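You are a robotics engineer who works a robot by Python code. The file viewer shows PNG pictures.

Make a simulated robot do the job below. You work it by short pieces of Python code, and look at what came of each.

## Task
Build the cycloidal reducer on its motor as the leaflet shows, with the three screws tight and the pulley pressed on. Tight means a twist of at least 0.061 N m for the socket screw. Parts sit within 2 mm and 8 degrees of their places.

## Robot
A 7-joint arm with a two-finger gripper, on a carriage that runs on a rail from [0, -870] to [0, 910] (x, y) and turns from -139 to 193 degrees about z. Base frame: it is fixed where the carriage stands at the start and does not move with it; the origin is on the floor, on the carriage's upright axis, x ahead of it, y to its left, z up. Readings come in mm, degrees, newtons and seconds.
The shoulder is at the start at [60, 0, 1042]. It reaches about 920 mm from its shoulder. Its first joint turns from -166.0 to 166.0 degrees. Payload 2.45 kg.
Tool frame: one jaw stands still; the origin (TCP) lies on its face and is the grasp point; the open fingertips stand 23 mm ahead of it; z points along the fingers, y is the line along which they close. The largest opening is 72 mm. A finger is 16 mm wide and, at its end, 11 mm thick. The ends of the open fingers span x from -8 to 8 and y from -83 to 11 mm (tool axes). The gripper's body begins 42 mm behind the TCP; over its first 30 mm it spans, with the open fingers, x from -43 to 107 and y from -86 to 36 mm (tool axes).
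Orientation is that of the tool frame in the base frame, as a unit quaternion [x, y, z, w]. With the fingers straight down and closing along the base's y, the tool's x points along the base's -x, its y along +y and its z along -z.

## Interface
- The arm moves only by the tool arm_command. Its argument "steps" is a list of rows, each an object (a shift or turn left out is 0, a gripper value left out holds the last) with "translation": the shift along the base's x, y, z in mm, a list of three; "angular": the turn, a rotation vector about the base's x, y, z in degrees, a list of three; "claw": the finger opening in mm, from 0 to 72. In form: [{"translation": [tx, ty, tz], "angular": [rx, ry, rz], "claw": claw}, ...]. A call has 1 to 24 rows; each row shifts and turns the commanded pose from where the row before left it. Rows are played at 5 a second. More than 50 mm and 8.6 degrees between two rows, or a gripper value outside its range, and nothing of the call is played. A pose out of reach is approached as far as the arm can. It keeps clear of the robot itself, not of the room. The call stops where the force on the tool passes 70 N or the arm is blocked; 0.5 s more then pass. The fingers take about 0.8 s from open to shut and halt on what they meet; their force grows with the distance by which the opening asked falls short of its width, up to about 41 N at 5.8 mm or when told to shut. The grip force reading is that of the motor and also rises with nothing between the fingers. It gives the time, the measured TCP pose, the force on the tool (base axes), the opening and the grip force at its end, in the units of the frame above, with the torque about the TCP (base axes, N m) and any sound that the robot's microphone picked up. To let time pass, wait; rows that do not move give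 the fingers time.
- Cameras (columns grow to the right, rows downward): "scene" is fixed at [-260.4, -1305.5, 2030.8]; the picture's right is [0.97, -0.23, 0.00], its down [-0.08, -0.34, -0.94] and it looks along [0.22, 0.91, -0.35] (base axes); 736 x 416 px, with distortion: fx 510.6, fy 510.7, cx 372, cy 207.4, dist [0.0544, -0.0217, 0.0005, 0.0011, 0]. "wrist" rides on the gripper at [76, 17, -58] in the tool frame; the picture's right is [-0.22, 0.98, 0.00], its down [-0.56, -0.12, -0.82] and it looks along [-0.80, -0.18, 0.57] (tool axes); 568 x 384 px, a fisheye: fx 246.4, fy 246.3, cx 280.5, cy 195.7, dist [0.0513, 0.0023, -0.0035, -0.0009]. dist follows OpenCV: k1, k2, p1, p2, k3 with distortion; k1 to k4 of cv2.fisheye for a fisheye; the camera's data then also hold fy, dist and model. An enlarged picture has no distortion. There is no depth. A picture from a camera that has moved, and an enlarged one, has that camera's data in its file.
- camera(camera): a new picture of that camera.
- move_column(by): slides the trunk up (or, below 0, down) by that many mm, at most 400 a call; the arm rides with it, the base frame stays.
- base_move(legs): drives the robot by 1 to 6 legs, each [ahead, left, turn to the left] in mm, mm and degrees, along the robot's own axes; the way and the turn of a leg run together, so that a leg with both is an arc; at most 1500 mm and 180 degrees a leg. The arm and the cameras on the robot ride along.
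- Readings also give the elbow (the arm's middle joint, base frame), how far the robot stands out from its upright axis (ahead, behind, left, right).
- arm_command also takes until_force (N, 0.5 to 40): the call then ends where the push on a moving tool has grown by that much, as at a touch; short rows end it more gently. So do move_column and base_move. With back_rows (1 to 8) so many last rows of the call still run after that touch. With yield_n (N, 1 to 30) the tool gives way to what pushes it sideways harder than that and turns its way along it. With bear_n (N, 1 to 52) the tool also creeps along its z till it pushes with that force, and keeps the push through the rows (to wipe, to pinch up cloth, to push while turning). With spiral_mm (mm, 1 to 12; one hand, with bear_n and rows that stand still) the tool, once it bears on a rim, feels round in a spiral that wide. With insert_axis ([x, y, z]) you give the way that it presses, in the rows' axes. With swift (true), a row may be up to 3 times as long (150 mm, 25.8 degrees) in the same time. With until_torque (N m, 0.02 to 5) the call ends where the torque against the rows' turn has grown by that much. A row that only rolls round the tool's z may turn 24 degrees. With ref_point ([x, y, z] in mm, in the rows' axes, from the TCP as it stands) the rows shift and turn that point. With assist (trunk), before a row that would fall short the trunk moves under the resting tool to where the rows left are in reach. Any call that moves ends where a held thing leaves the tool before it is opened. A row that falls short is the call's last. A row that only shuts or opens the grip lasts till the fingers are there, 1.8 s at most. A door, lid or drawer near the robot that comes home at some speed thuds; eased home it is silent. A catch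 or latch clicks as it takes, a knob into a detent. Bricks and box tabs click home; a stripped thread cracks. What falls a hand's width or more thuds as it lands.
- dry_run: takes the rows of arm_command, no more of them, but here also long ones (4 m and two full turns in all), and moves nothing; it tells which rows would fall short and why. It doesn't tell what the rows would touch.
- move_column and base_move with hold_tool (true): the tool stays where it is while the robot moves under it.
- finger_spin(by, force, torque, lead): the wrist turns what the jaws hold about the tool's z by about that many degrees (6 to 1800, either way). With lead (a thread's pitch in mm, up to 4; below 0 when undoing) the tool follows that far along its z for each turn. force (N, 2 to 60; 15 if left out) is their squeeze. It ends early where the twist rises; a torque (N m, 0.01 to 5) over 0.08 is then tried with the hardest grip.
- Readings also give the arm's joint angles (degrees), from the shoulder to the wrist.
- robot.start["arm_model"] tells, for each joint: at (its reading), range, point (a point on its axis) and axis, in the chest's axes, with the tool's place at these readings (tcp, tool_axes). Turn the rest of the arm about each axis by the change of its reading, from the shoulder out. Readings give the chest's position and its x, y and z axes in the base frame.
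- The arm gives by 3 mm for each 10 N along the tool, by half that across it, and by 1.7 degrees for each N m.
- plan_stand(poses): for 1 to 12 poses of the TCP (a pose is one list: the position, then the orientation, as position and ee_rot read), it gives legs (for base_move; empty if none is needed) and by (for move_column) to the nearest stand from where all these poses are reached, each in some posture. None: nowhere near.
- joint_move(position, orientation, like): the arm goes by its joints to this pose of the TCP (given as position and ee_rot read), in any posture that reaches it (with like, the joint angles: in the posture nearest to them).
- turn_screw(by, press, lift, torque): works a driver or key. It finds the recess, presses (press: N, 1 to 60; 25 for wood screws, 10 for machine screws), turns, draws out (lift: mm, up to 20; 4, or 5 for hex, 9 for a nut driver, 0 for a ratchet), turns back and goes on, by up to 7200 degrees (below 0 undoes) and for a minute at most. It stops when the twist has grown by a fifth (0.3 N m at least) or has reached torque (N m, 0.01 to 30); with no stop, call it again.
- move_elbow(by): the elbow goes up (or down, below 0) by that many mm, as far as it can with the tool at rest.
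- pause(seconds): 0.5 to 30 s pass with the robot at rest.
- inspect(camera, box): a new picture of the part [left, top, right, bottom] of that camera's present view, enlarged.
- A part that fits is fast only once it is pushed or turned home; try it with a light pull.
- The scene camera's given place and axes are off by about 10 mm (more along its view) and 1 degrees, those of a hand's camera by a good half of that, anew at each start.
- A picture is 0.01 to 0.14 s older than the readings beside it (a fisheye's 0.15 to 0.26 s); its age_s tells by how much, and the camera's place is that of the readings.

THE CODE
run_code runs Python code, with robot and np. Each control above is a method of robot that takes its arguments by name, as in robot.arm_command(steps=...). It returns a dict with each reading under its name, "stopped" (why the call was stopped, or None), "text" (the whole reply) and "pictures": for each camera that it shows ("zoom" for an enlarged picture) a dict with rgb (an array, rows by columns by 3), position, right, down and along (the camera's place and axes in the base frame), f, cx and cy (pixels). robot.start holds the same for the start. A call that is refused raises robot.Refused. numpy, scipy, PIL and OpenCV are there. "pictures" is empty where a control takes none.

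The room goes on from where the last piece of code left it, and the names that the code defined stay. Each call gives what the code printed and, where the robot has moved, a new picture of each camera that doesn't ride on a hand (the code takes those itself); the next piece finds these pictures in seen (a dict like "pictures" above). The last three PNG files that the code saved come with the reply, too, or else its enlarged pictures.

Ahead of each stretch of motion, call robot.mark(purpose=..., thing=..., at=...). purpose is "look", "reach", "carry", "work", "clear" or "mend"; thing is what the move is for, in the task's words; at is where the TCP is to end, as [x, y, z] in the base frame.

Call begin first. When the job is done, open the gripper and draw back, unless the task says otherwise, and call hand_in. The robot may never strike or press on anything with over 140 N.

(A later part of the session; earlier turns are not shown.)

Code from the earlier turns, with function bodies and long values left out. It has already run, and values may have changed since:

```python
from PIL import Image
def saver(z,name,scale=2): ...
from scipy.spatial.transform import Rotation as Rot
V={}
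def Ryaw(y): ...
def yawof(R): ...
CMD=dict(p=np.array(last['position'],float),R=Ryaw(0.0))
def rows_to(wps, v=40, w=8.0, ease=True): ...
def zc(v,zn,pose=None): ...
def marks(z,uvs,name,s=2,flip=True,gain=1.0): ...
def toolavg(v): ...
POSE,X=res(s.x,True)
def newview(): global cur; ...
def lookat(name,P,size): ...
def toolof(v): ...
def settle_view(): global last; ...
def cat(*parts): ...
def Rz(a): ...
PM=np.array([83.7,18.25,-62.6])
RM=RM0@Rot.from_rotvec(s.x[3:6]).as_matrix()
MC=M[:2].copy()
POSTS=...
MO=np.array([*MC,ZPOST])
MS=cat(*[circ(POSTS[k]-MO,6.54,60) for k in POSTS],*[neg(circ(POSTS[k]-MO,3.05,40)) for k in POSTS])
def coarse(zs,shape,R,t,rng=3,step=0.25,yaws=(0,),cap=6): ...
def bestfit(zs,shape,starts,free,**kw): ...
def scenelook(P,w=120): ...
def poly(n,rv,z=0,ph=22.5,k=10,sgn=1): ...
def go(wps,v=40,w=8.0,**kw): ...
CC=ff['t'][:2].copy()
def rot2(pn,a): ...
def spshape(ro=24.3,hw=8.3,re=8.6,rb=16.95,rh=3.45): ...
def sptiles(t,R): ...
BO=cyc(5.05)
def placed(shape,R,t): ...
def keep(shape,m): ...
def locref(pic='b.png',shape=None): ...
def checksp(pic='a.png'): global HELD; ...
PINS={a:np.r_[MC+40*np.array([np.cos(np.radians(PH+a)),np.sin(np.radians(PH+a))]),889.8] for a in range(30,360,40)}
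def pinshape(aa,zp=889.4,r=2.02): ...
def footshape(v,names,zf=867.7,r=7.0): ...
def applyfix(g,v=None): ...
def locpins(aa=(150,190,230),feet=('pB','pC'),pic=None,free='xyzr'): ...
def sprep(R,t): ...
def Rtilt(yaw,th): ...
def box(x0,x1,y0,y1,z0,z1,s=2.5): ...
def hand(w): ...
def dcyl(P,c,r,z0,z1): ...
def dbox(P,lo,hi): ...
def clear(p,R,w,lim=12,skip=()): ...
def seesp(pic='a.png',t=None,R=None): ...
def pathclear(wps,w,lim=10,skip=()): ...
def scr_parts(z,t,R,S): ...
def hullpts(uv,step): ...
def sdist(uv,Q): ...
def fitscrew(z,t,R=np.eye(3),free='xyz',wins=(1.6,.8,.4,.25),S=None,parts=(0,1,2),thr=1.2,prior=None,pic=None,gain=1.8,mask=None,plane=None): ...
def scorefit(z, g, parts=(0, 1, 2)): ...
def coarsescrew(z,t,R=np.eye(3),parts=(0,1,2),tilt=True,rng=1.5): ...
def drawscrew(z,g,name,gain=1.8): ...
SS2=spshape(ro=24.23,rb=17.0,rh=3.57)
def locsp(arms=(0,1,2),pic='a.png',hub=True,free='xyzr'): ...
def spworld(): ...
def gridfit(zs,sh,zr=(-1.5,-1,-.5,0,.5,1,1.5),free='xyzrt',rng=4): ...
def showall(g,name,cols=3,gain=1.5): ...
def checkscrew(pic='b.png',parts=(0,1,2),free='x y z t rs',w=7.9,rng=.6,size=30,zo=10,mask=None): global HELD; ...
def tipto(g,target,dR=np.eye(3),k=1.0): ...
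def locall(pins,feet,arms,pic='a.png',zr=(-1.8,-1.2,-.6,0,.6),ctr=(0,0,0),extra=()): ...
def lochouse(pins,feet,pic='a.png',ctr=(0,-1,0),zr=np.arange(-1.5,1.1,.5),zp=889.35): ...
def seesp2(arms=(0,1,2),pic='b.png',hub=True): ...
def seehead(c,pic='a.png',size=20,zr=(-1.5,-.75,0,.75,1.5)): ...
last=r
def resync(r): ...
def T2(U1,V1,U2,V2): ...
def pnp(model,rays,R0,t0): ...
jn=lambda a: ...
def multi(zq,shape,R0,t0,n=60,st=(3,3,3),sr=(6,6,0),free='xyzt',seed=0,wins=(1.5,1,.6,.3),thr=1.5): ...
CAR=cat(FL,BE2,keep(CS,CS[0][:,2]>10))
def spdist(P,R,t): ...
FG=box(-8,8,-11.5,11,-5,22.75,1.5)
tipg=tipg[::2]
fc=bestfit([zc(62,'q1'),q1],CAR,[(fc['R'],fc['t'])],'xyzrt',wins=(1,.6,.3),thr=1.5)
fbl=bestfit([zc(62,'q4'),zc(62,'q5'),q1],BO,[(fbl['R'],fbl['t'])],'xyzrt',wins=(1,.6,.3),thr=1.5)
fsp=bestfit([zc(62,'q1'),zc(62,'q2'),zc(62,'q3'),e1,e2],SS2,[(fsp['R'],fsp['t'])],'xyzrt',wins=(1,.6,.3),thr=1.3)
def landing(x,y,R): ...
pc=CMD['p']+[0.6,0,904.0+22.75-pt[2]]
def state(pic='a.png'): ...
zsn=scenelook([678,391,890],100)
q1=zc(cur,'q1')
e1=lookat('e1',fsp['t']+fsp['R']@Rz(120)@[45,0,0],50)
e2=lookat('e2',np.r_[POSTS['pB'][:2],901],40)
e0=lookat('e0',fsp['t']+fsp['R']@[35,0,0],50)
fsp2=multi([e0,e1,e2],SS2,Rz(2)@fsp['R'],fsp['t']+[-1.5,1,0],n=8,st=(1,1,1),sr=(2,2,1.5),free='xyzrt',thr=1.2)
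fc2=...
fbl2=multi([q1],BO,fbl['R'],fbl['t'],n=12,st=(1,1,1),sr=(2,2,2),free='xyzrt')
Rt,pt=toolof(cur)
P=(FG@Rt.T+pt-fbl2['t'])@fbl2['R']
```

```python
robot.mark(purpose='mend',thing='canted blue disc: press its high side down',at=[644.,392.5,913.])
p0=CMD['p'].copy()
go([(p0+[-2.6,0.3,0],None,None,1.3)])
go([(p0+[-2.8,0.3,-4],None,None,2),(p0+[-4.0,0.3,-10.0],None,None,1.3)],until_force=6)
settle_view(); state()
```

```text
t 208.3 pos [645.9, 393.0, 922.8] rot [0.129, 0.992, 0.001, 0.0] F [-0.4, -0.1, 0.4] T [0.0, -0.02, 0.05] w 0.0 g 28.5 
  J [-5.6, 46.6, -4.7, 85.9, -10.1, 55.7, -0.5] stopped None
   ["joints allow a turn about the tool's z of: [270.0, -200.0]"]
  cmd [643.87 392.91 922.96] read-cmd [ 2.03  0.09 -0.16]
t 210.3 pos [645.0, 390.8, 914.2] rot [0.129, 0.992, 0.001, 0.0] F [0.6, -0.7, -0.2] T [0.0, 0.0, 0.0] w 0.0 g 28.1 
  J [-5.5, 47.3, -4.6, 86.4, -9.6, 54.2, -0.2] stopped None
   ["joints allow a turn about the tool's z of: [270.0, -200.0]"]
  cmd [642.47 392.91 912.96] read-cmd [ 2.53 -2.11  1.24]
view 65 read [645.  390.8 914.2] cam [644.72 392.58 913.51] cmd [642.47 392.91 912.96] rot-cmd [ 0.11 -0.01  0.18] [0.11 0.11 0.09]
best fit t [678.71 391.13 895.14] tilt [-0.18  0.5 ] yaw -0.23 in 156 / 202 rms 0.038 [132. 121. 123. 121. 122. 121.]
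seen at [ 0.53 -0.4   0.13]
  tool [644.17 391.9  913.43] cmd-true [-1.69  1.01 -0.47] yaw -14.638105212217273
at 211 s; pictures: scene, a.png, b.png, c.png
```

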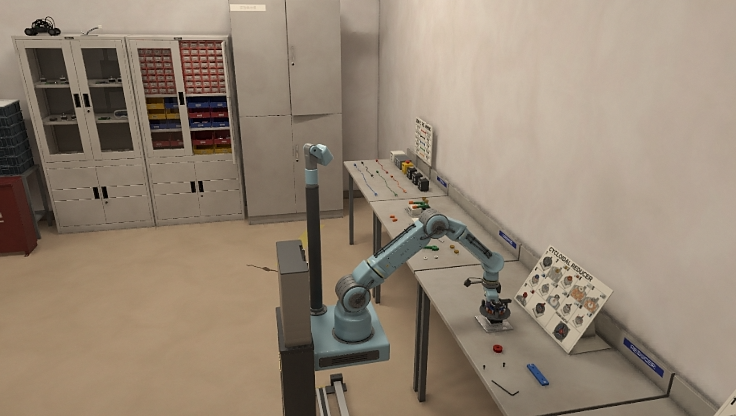

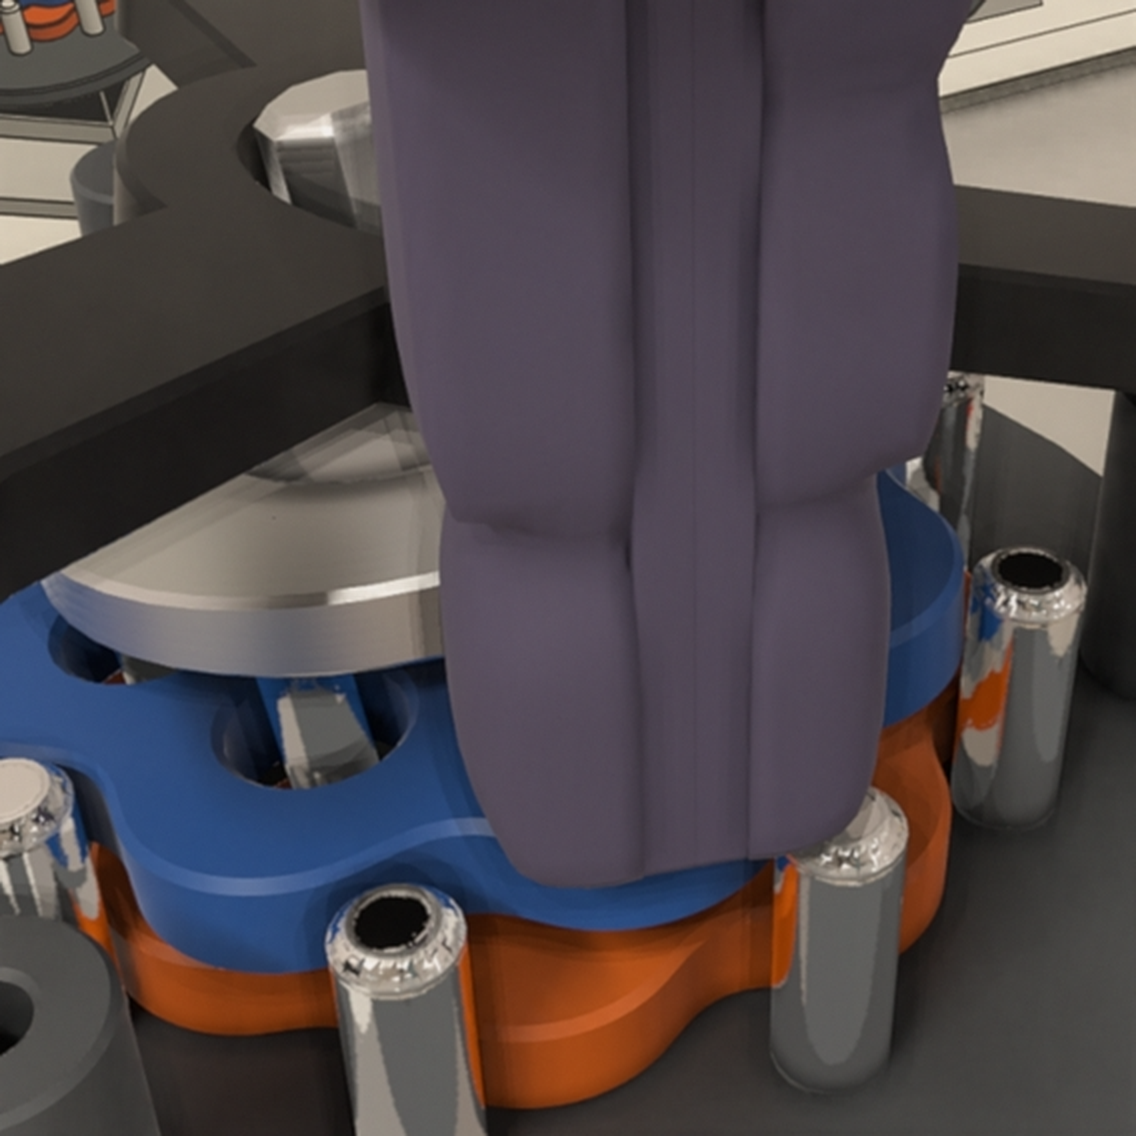

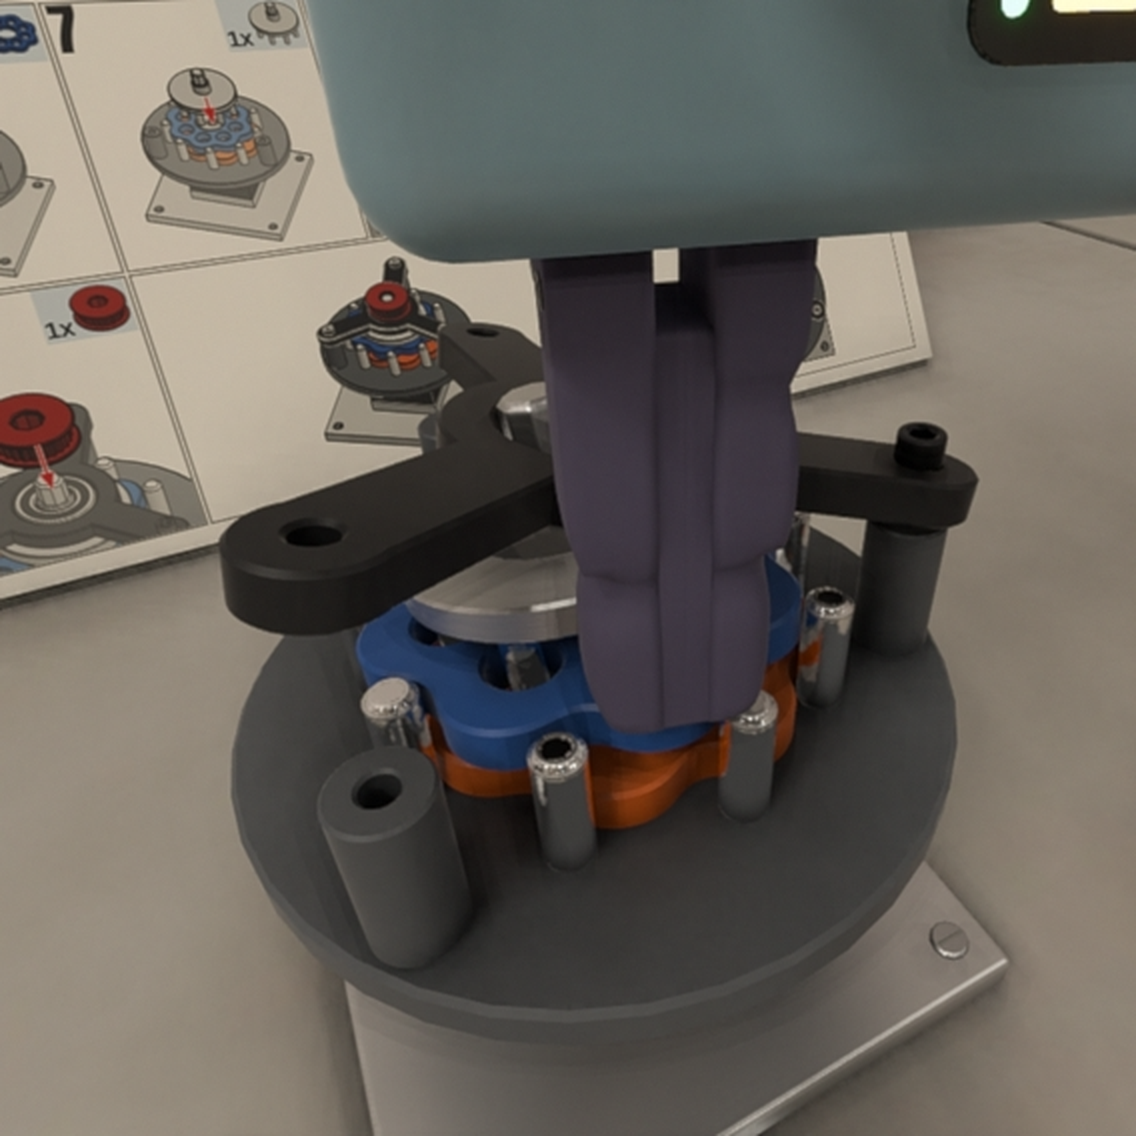

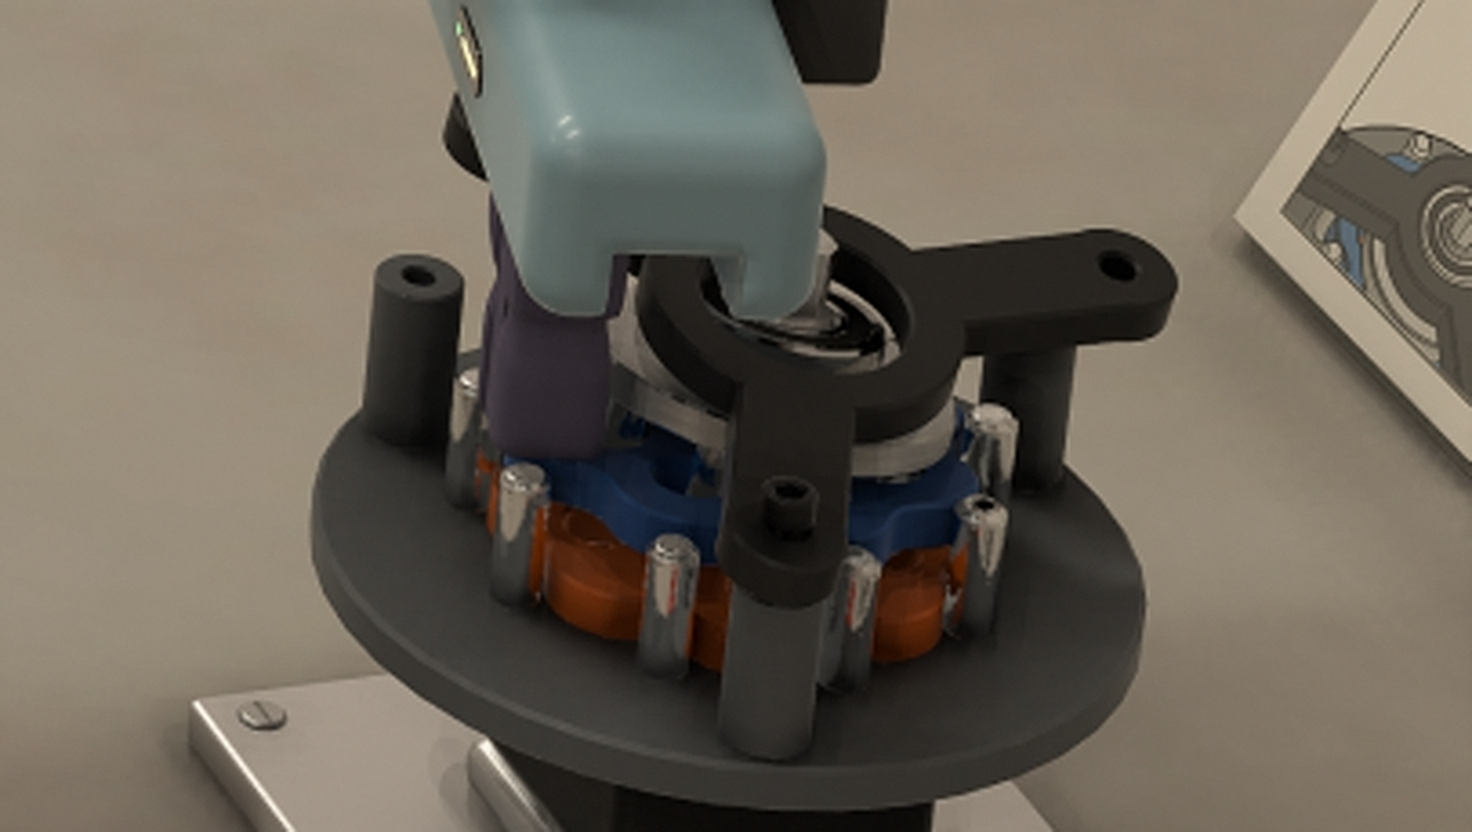

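```python
er=np.array([np.cos(np.radians(50)),np.sin(np.radians(50)),0]); et=np.array([-er[1],er[0],0])
pP=np.r_[MC,888.4+22.75]+47*er+23.5*et
off=np.array([-1.6,-0.3,-0.5])
robot.mark(purpose='mend',thing='output carrier: push its flange back onto the motor shaft',at=[float(x) for x in pP-9*er])
p0=CMD['p'].copy()
wps=[(p0+[-2,0,14],None,None,14),(np.r_[p0[:2]+[-3,0],958],-10,None,24),(np.array([668,425,964.]),25,18,24),(pP+off+[0,2,42],50,18,20),(pP+off+[0,0,18],50,18,12)]
rows,_,_=rows_to([(w[0],w[1],w[2],3) for w in wps],3,2); p=p0.copy(); R=CMD['R'].copy(); dm=[]
for r_ in rows:
    p=p+r_['translation']; R=Rot.from_rotvec(r_['angular'],degrees=True).as_matrix()@R; H=hand(r_.get('claw',0)); P=np.vstack([H[k] for k in ('f1','f2','f1b','f2b')])@R.T+p-off
    dm.append(min(spdist(P,Rz(a)@fsp['R'],POSTS['pB']+Rz(a)@(fsp['t']-POSTS['pB'])).min() for a in (0,2)))
print(np.round(dm,0))
if min(dm)>3:
    go(wps); settle_view()
    Image.fromarray(V[cur]['raw']['rgb'][::-1,::-1]).resize((1136,768),Image.LANCZOS).save('c.png')
    g2=lochouse((150,190,230,270),('pB',),pic=None)
    q1=lookat('q1',np.r_[MC+[3,3],903],75); saver(q1,'a.png')
```

```text
[ 7.  7.  8.  8.  9.  9.  9.  9.  9. 10. 10. 11. 13. 14. 17. 19. 18. 17. 17. 16. 16. 16. 16. 16. 16. 16. 16. 16. 16. 16. 16. 16. 17. 17. 16. 15. 14. 13. 12.
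 11. 11. 11. 11. 12. 13. 14. 15. 14. 14. 14. 14. 13. 13. 13. 12. 12.]
t 215.1 pos [689.8, 441.1, 929.7] rot [-0.421, 0.907, 0.003, 0.0] F [0.2, 0.8, 0.6] T [0.03, 0.03, 0.03] w 18.1 g 0.1 
  J [-1.5, 52.8, 10.4, 71.6, -27.7, 66.2, -54.4] stopped None
   ["joints allow a turn about the tool's z of: [320.0, -130.0]"]
  cmd [688.79 442.35 928.65] read-cmd [ 1.01 -1.25  1.05]
view 66 read [689.9 441.  929.8] cam [692.08 439.43 928.68] cmd [688.79 442.35 928.65] rot-cmd [ 0.31  0.15 -0.2 ] [ 0.18  0.06 -0.25]
best fit t [678.92 389.09 896.65] tilt [0. 0.] yaw 1.00 in 28 / 30 rms 0.041 [23. 23. 22. 23. 22. 23.]
seen at [ 0.74 -2.45  1.64]
  tool [691.14 442.45 927.6 ] cmd-true [-2.35 -0.1   1.05] yaw 48.77457516889678
at 216 s; pictures: scene, c.png, a.png
```

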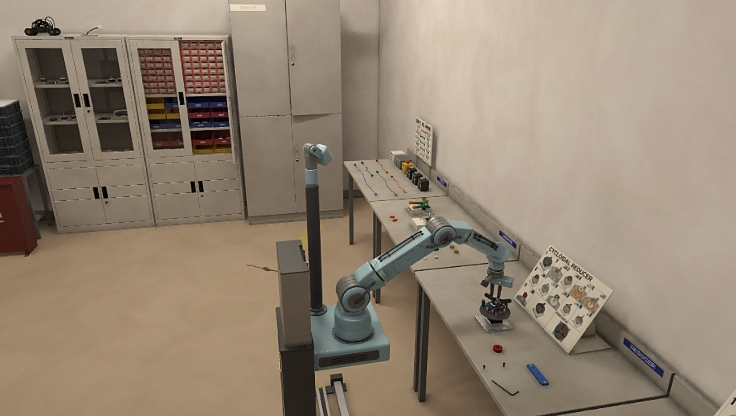

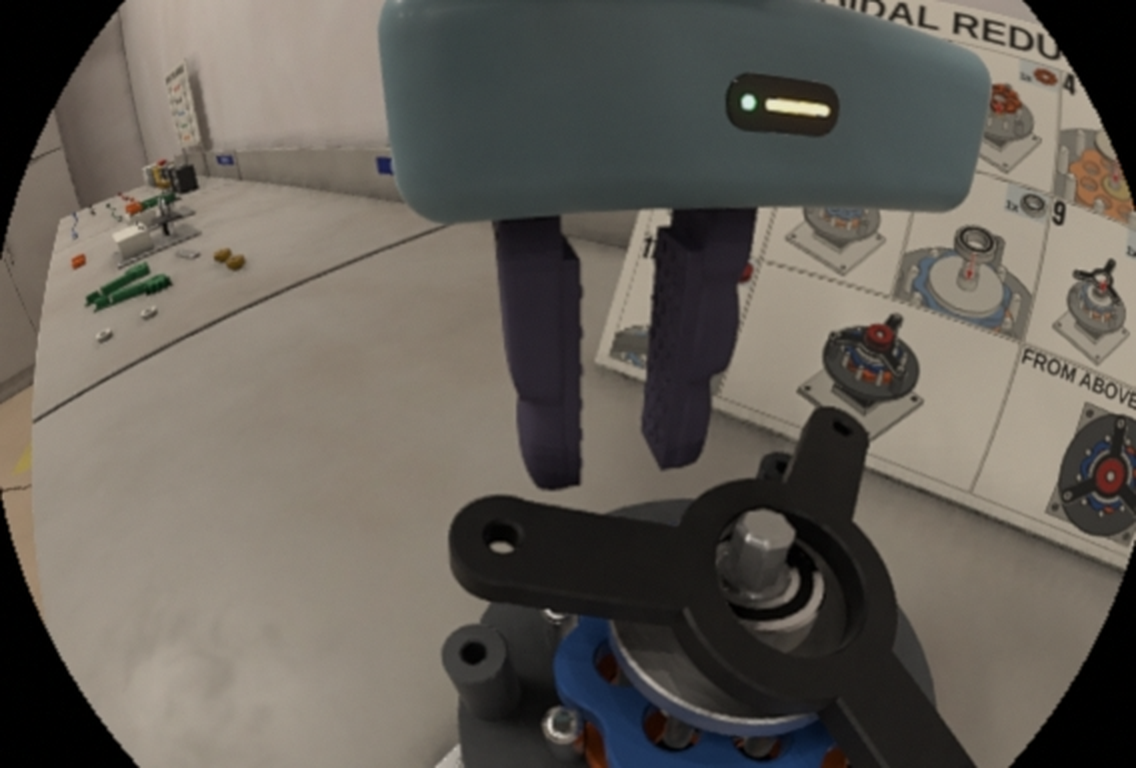

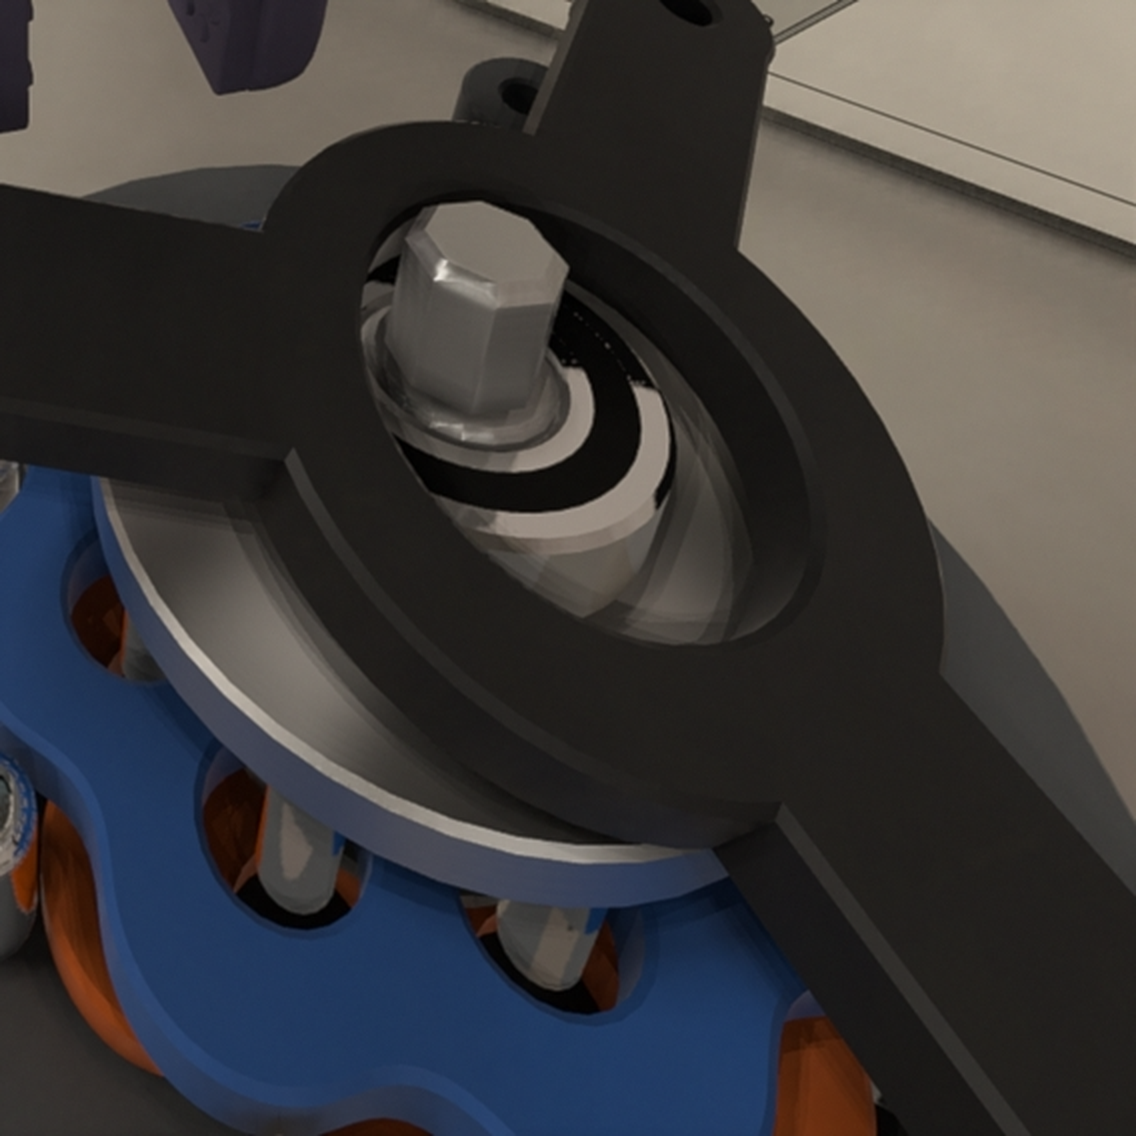

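```python
def resetpose():
    R_,p_=toolavg(cur); POSE[cur]=(R_@RM,p_+R_@PM)
def loctop(posts=('pA','pC'),pins=(150,),feet=(),pic='b.png',free='xyzr',ctr=(0.5,-1,0),zr=(-1.5,-.75,0,.75,1.5)):
    resetpose()
    zh=[lookat(k,POSTS[k]-[0,0,3],30) for k in posts]+[lookat(f'pin{k}',PINS[k],22) for k in pins]+[lookat('f'+k,np.r_[POSTS[k][:2],870],26) for k in feet]
    m=np.min([np.linalg.norm(MS[0]+MO-POSTS[k],axis=1) for k in posts],0)<9 if posts else np.zeros(len(MS[0]),bool)
    shh=cat(keep(MS,m),*([pinshape(pins,889.35)] if pins else []),*([footshape(cur,feet,868.0)] if feet else []))
    st=[coarse(zh,shh,np.eye(3),MO+ctr+np.array([0,0,dz]),3.5,.25) for dz in zr]
    g=bestfit(zh,shh,st,free,wins=(.7,.5,.3),thr=1.3,tiltsig=.08); print('seen at',g['t']-MO)
    if pic: showall(g,pic)
    applyfix(g); Rt,pt=toolof(cur); print('  tool',pt,'cmd-true',CMD['p']-pt,'yaw',yawof(Rt)); return g
loctop(feet=('pC',))
q1=zc(cur,'q1'); e1=lookat('e1',fsp['t']+fsp['R']@Rz(120)@[45,0,0],50); e0=lookat('e0',fsp['t']+fsp['R']@[45,0,0],50); q2=lookat('q2',np.r_[MC+[-24,8],887],50)
def fitall(zc_,zs_,zb_,n=10):
    global fc,fsp,fbl
    fsp=multi(zs_,SS2,fsp['R'],fsp['t'],n=n,st=(1,1,1.5),sr=(2,2,2),free='xyzrt',thr=1.2)
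    fc=multi(zc_,CAR,fc['R'],fc['t'],n=2*n,st=(1.5,1.5,1.5),sr=(3,3,3),free='xyzrt')
    fbl=multi(zb_,BO,Rz(23.5),[678.5,393.7,887.3],n=n,st=(.5,.5,1),sr=(2,2,1),free='xyzrt')
fitall([q1],[q1,e0,e1],[q1,q2])
marks(q1,[fc['uv'][0],fbl['uv'][0],fsp['uv'][0]],'a.png')
```

```text
best fit t [678.92 388.85 894.8 ] tilt [0. 0.] yaw -0.10 in 264 / 297 rms 0.048 [205. 205. 205. 205. 203.]
seen at [ 0.74 -2.69 -0.21]
  tool [690.17 442.92 929.45] cmd-true [-1.38 -0.58 -0.8 ] yaw 49.87025624468839
t [684.59 386.9  913.17] euler [11.45  2.99  3.26] n [ 0.06 -0.2   0.98] 363 393
t [684.09 394.31 897.55] euler [-4.44 10.24  1.36] n [0.18 0.08 0.98] 160 219
t [679.32 393.76 887.66] euler [-0.43  4.75 23.62] n [0.07 0.04 1.  ] 102 112
at 216 s; pictures: b.png, a.png
```

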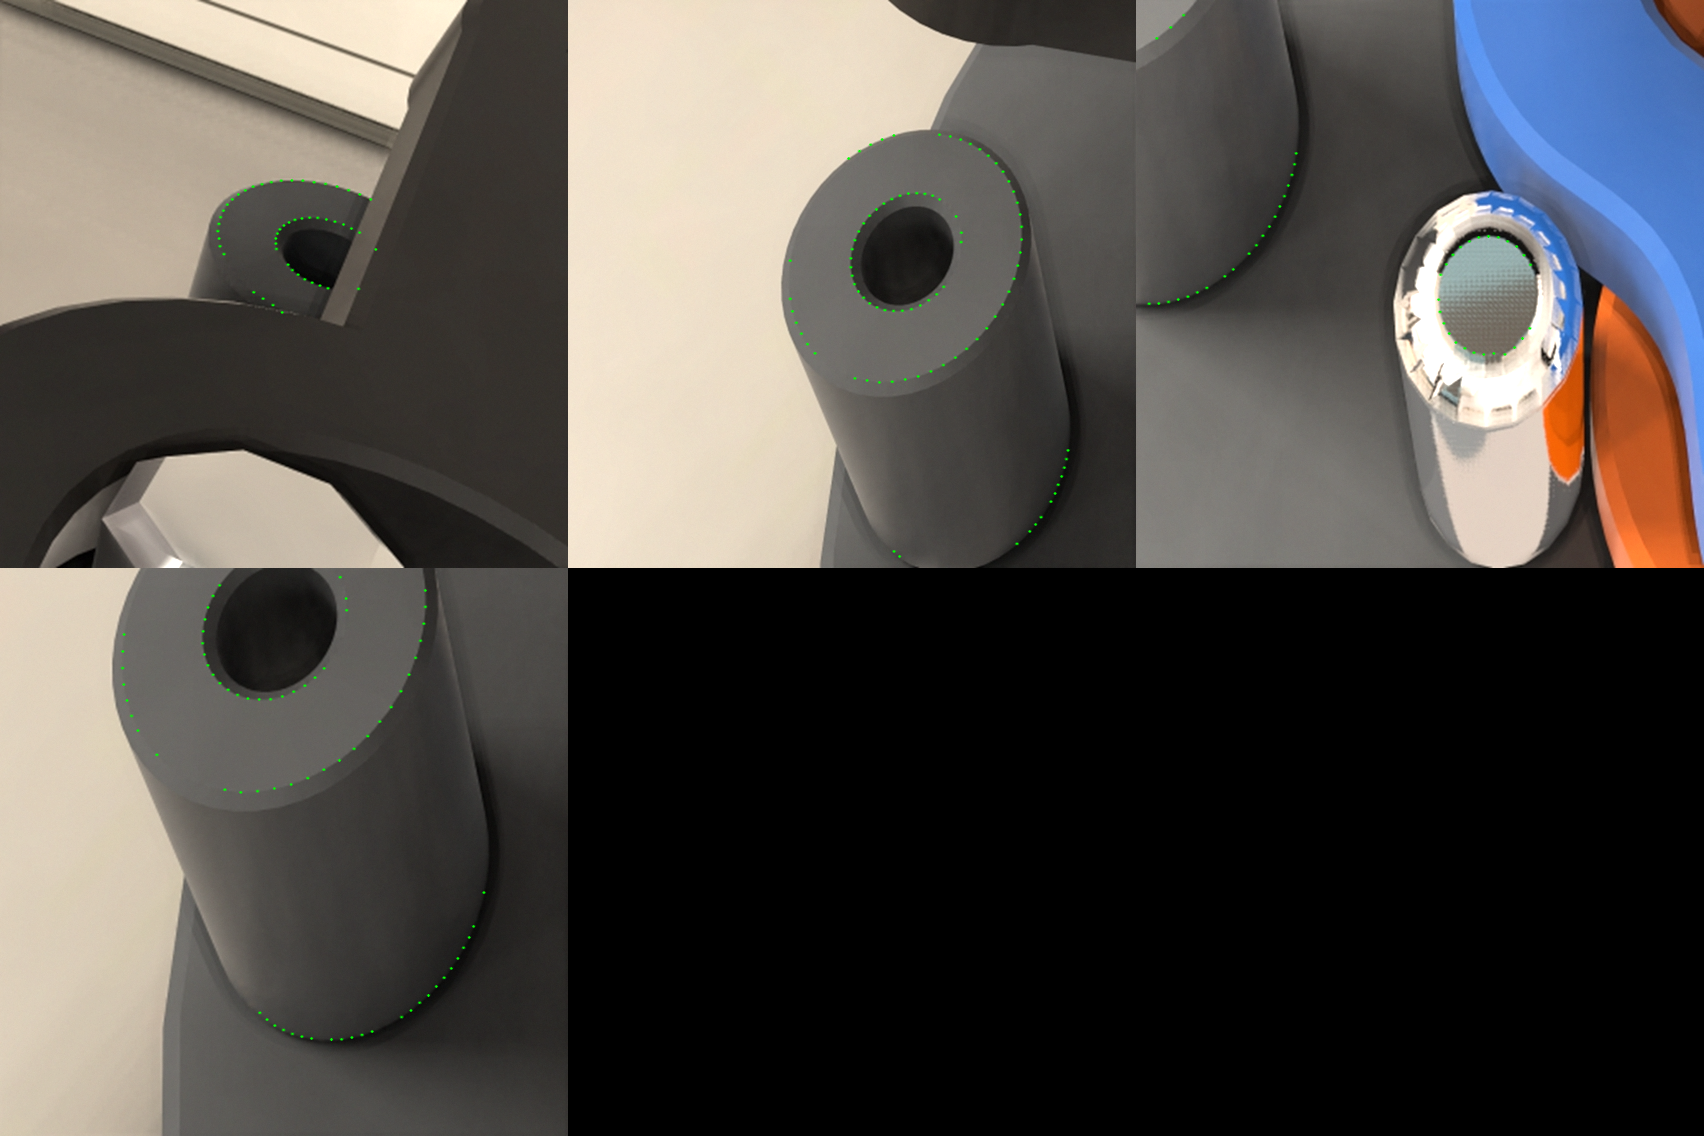

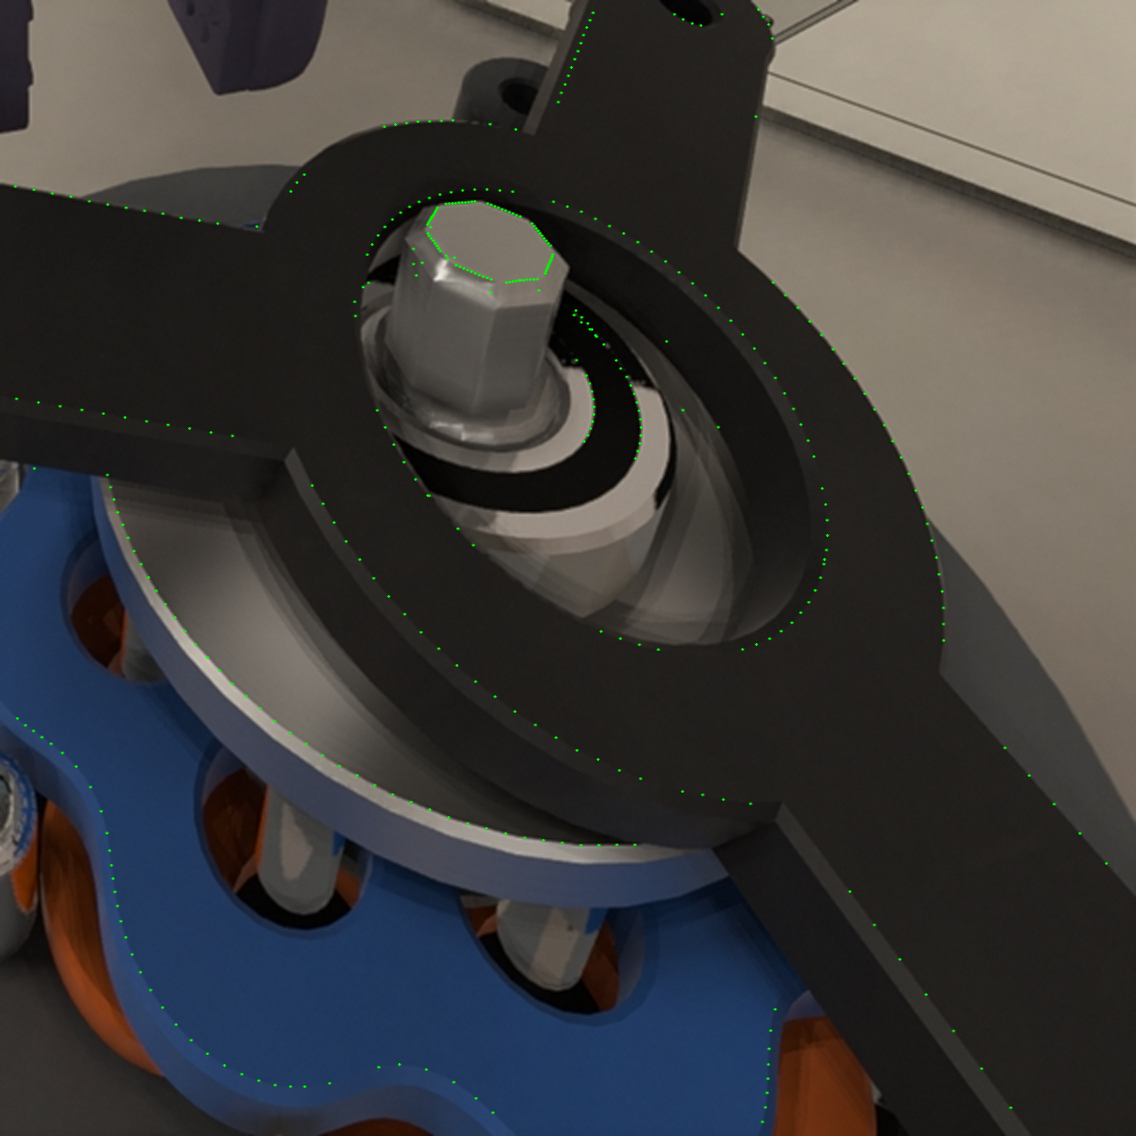

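```python
Rt,pt=toolof(cur); off=CMD['p']-pt
def fpos(rad,tan,zt): return np.r_[MC,zt+22.75]+(rad+8)*er+(23.5+tan)*et+off
go([(fpos(38.5,-1.3,896),None,None,10),(fpos(38.0,-1.3,888.6),None,None,4)],until_force=3)
if not last['stopped']:
    go([(fpos(34.8,-1.3,888.6),None,None,2),(fpos(28.8,1.4,888.6),None,None,1.0)],until_force=6)
settle_view(); loctop(feet=('pC',),pic=None)
q1=lookat('q1',np.r_[MC+[1,1],903],75); saver(q1,'a.png')
zz=scenelook([678,391,890],110); Image.fromarray(zz['rgb']).resize((1472,832),Image.LANCZOS).save('c.png')
Rt,pt=toolof(cur); print('face radial',np.dot(pt[:2]-MC,er[:2])-8,'tan',np.dot(pt[:2]-MC,et[:2])-23.5,'tip z',pt[2]-22.75)
```

```text
t 216.8 pos [690.1, 440.3, 911.1] rot [-0.421, 0.907, 0.003, 0.0] F [-0.4, -0.1, -0.6] T [0.01, -0.04, 0.0] w 18.1 g 0.1 
  J [-1.4, 54.2, 10.3, 72.0, -27.3, 64.1, -53.6] stopped None
   ["joints allow a turn about the tool's z of: [320.0, -130.0]"]
  cmd [689.37 440.47 910.55] read-cmd [ 0.73 -0.17  0.55]
t 218.9 pos [682.3, 434.1, 911.2] rot [-0.421, 0.907, 0.003, 0.0] F [-0.4, -0.6, 0.7] T [0.0, 0.01, 0.01] w 18.1 g 0.0 
  J [-0.7, 53.1, 10.4, 74.6, -26.9, 62.4, -53.4] stopped None
   ["joints allow a turn about the tool's z of: [320.0, -130.0]"]
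  cmd [681.38 435.16 910.55] read-cmd [ 0.92 -1.06  0.65]
view 67 read [682.5 434.1 911.4] cam [684.81 432.1  912.18] cmd [681.38 435.16 910.55] rot-cmd [ 0.31  0.15 -0.2 ] [ 0.2   0.17 -0.3 ]
best fit t [678.8  389.73 895.96] tilt [0. 0.] yaw 0.48 in 67 / 99 rms 0.040 [56. 56. 56. 56. 57.]
seen at [ 0.62 -1.8   0.95]
  tool [683.39 434.86 910.84] cmd-true [-2.01  0.3  -0.28] yaw 49.266153445396306
face radial 28.53828678519058 tan 0.3532712508369791 tip z 888.086600656445
at 220 s; pictures: scene, a.png, c.png
```

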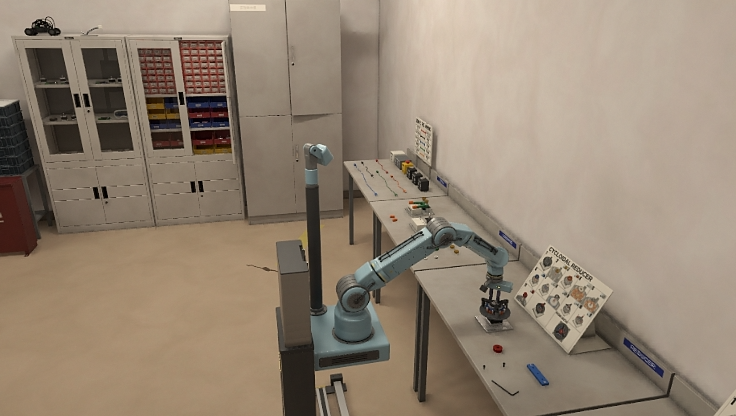

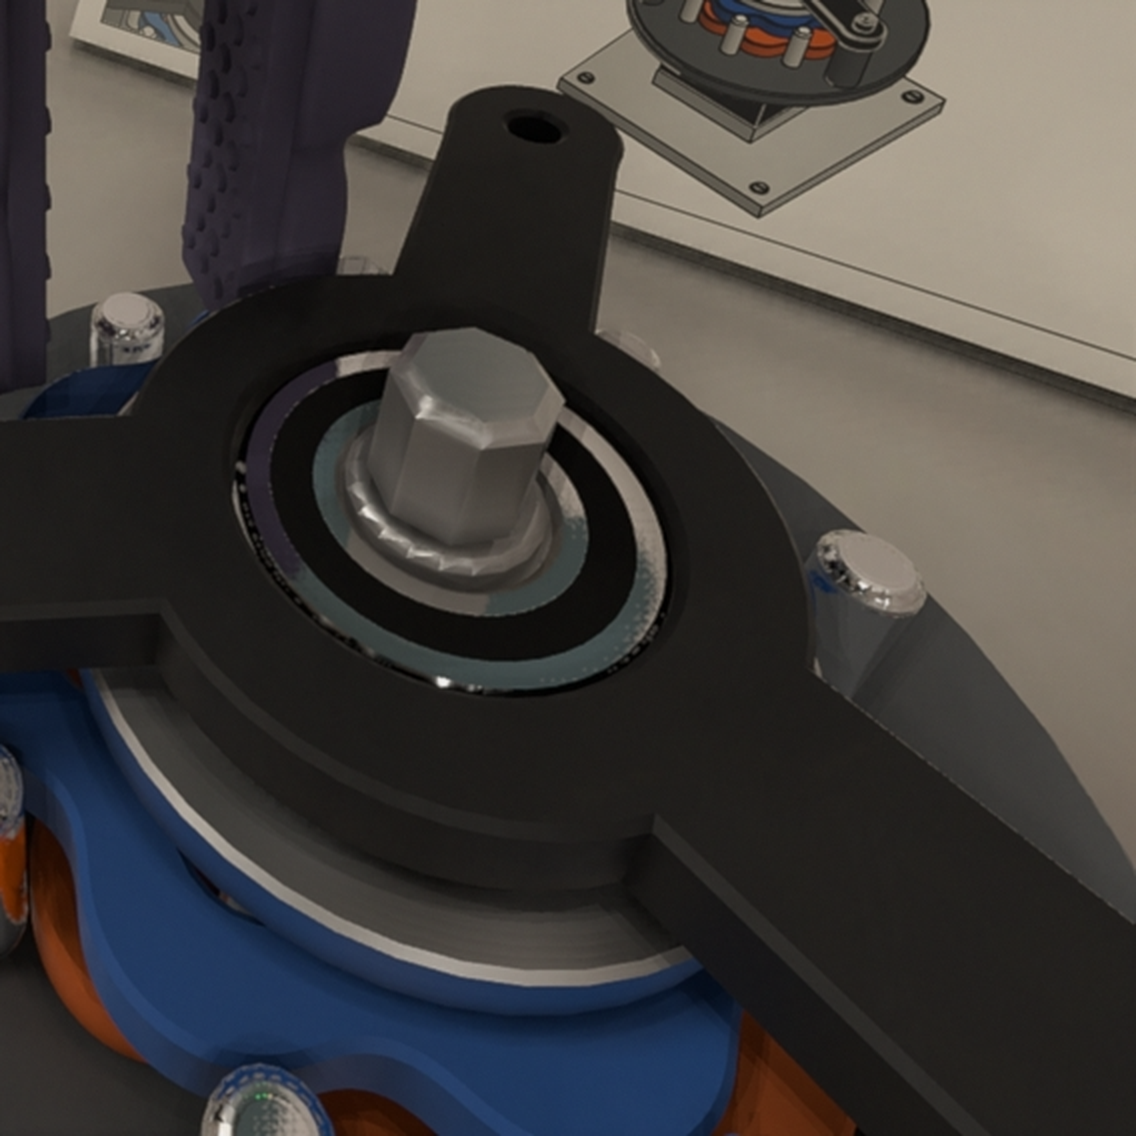

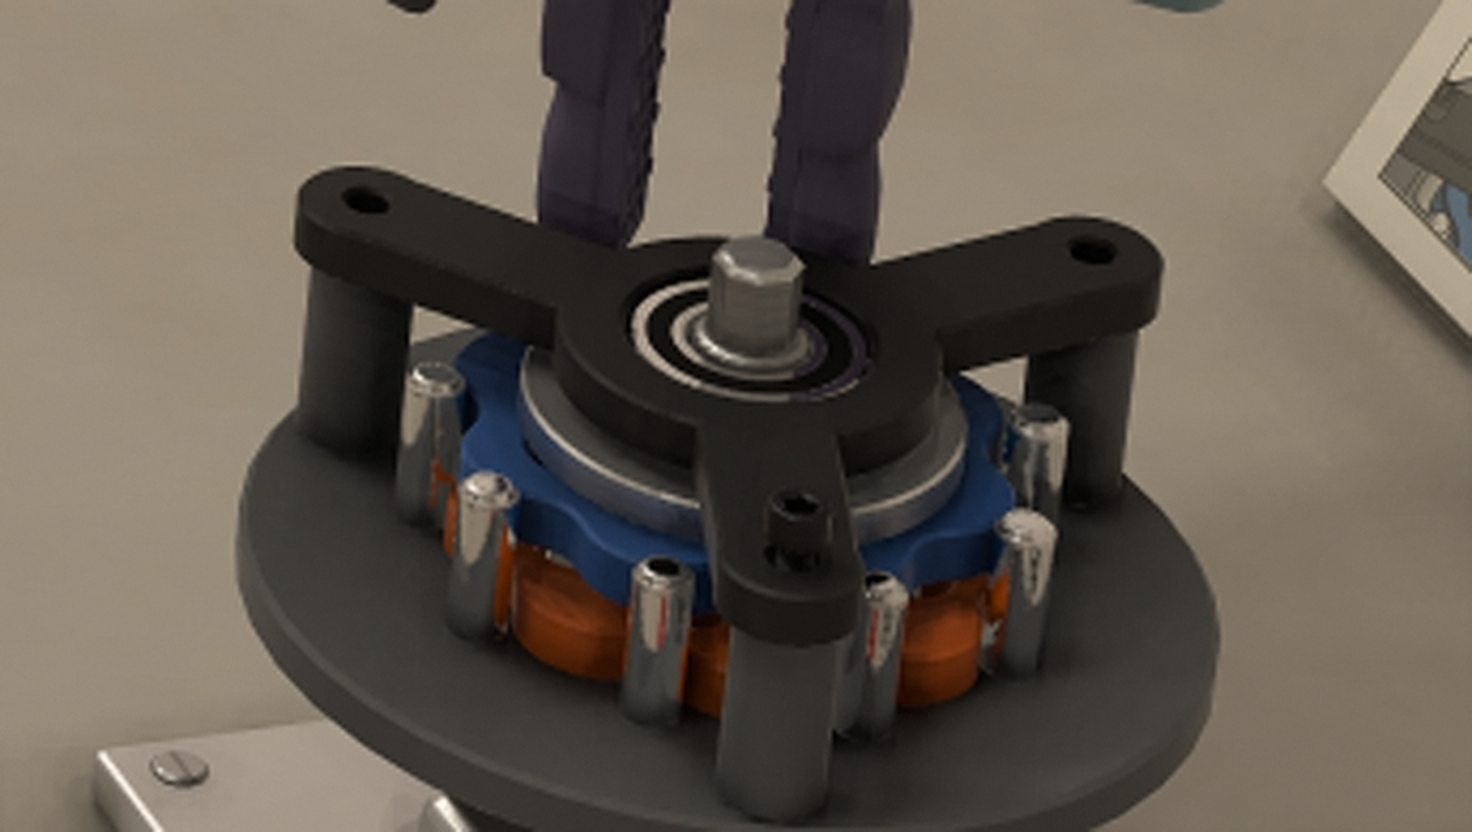

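```python
loctop(posts=(),pins=(70,150,190,310),feet=('pC',),pic='b.png')
q1=zc(cur,'q1'); e1=lookat('e1',np.r_[POSTS['pC'][:2],903],36); e0=lookat('e0',np.r_[POSTS['pA'][:2],903],36); q2=lookat('q2',np.r_[MC+[-24,8],887],50)
fsp=dict(R=Rz(10.2),t=np.r_[MC,903.05]); fc=dict(R=Rz(1.8),t=np.r_[CC[:2],893.1])
fitall([q1],[q1,e0,e1],[q1,q2],n=5)
marks(q1,[fc['uv'][0],fbl['uv'][0],fsp['uv'][0]],'a.png'); sprep(fsp['R'],fsp['t'])
```

```text
best fit t [678.55 389.65 895.38] tilt [0. 0.] yaw -0.05 in 101 / 152 rms 0.038 [78. 80. 83. 84. 85.]
seen at [ 0.37 -1.89  0.37]
  tool [683.24 434.99 911.42] cmd-true [-1.86  0.16 -0.86] yaw 49.80202644849128
t [677.86 391.55 902.8 ] euler [ 0.3  -0.01 10.16] n [ 0.   -0.01  1.  ] 309 358
t [677.85 391.14 892.71] euler [-1.11  1.48 -0.83] n [0.03 0.02 1.  ] 181 234
t [678.37 393.69 886.34] euler [ 0.47  0.57 23.41] n [ 0.01 -0.    1.  ] 125 155
spider [677.86 391.55 902.8 ] [-0.32  0.01] [ 0.3  -0.01 10.16]
  pA [-0.34 -0.05  7.8 ]
  pC [-0.25  0.02  8.04]
  pB [-0.36  0.06  7.53]
at 220 s; pictures: b.png, a.png
```

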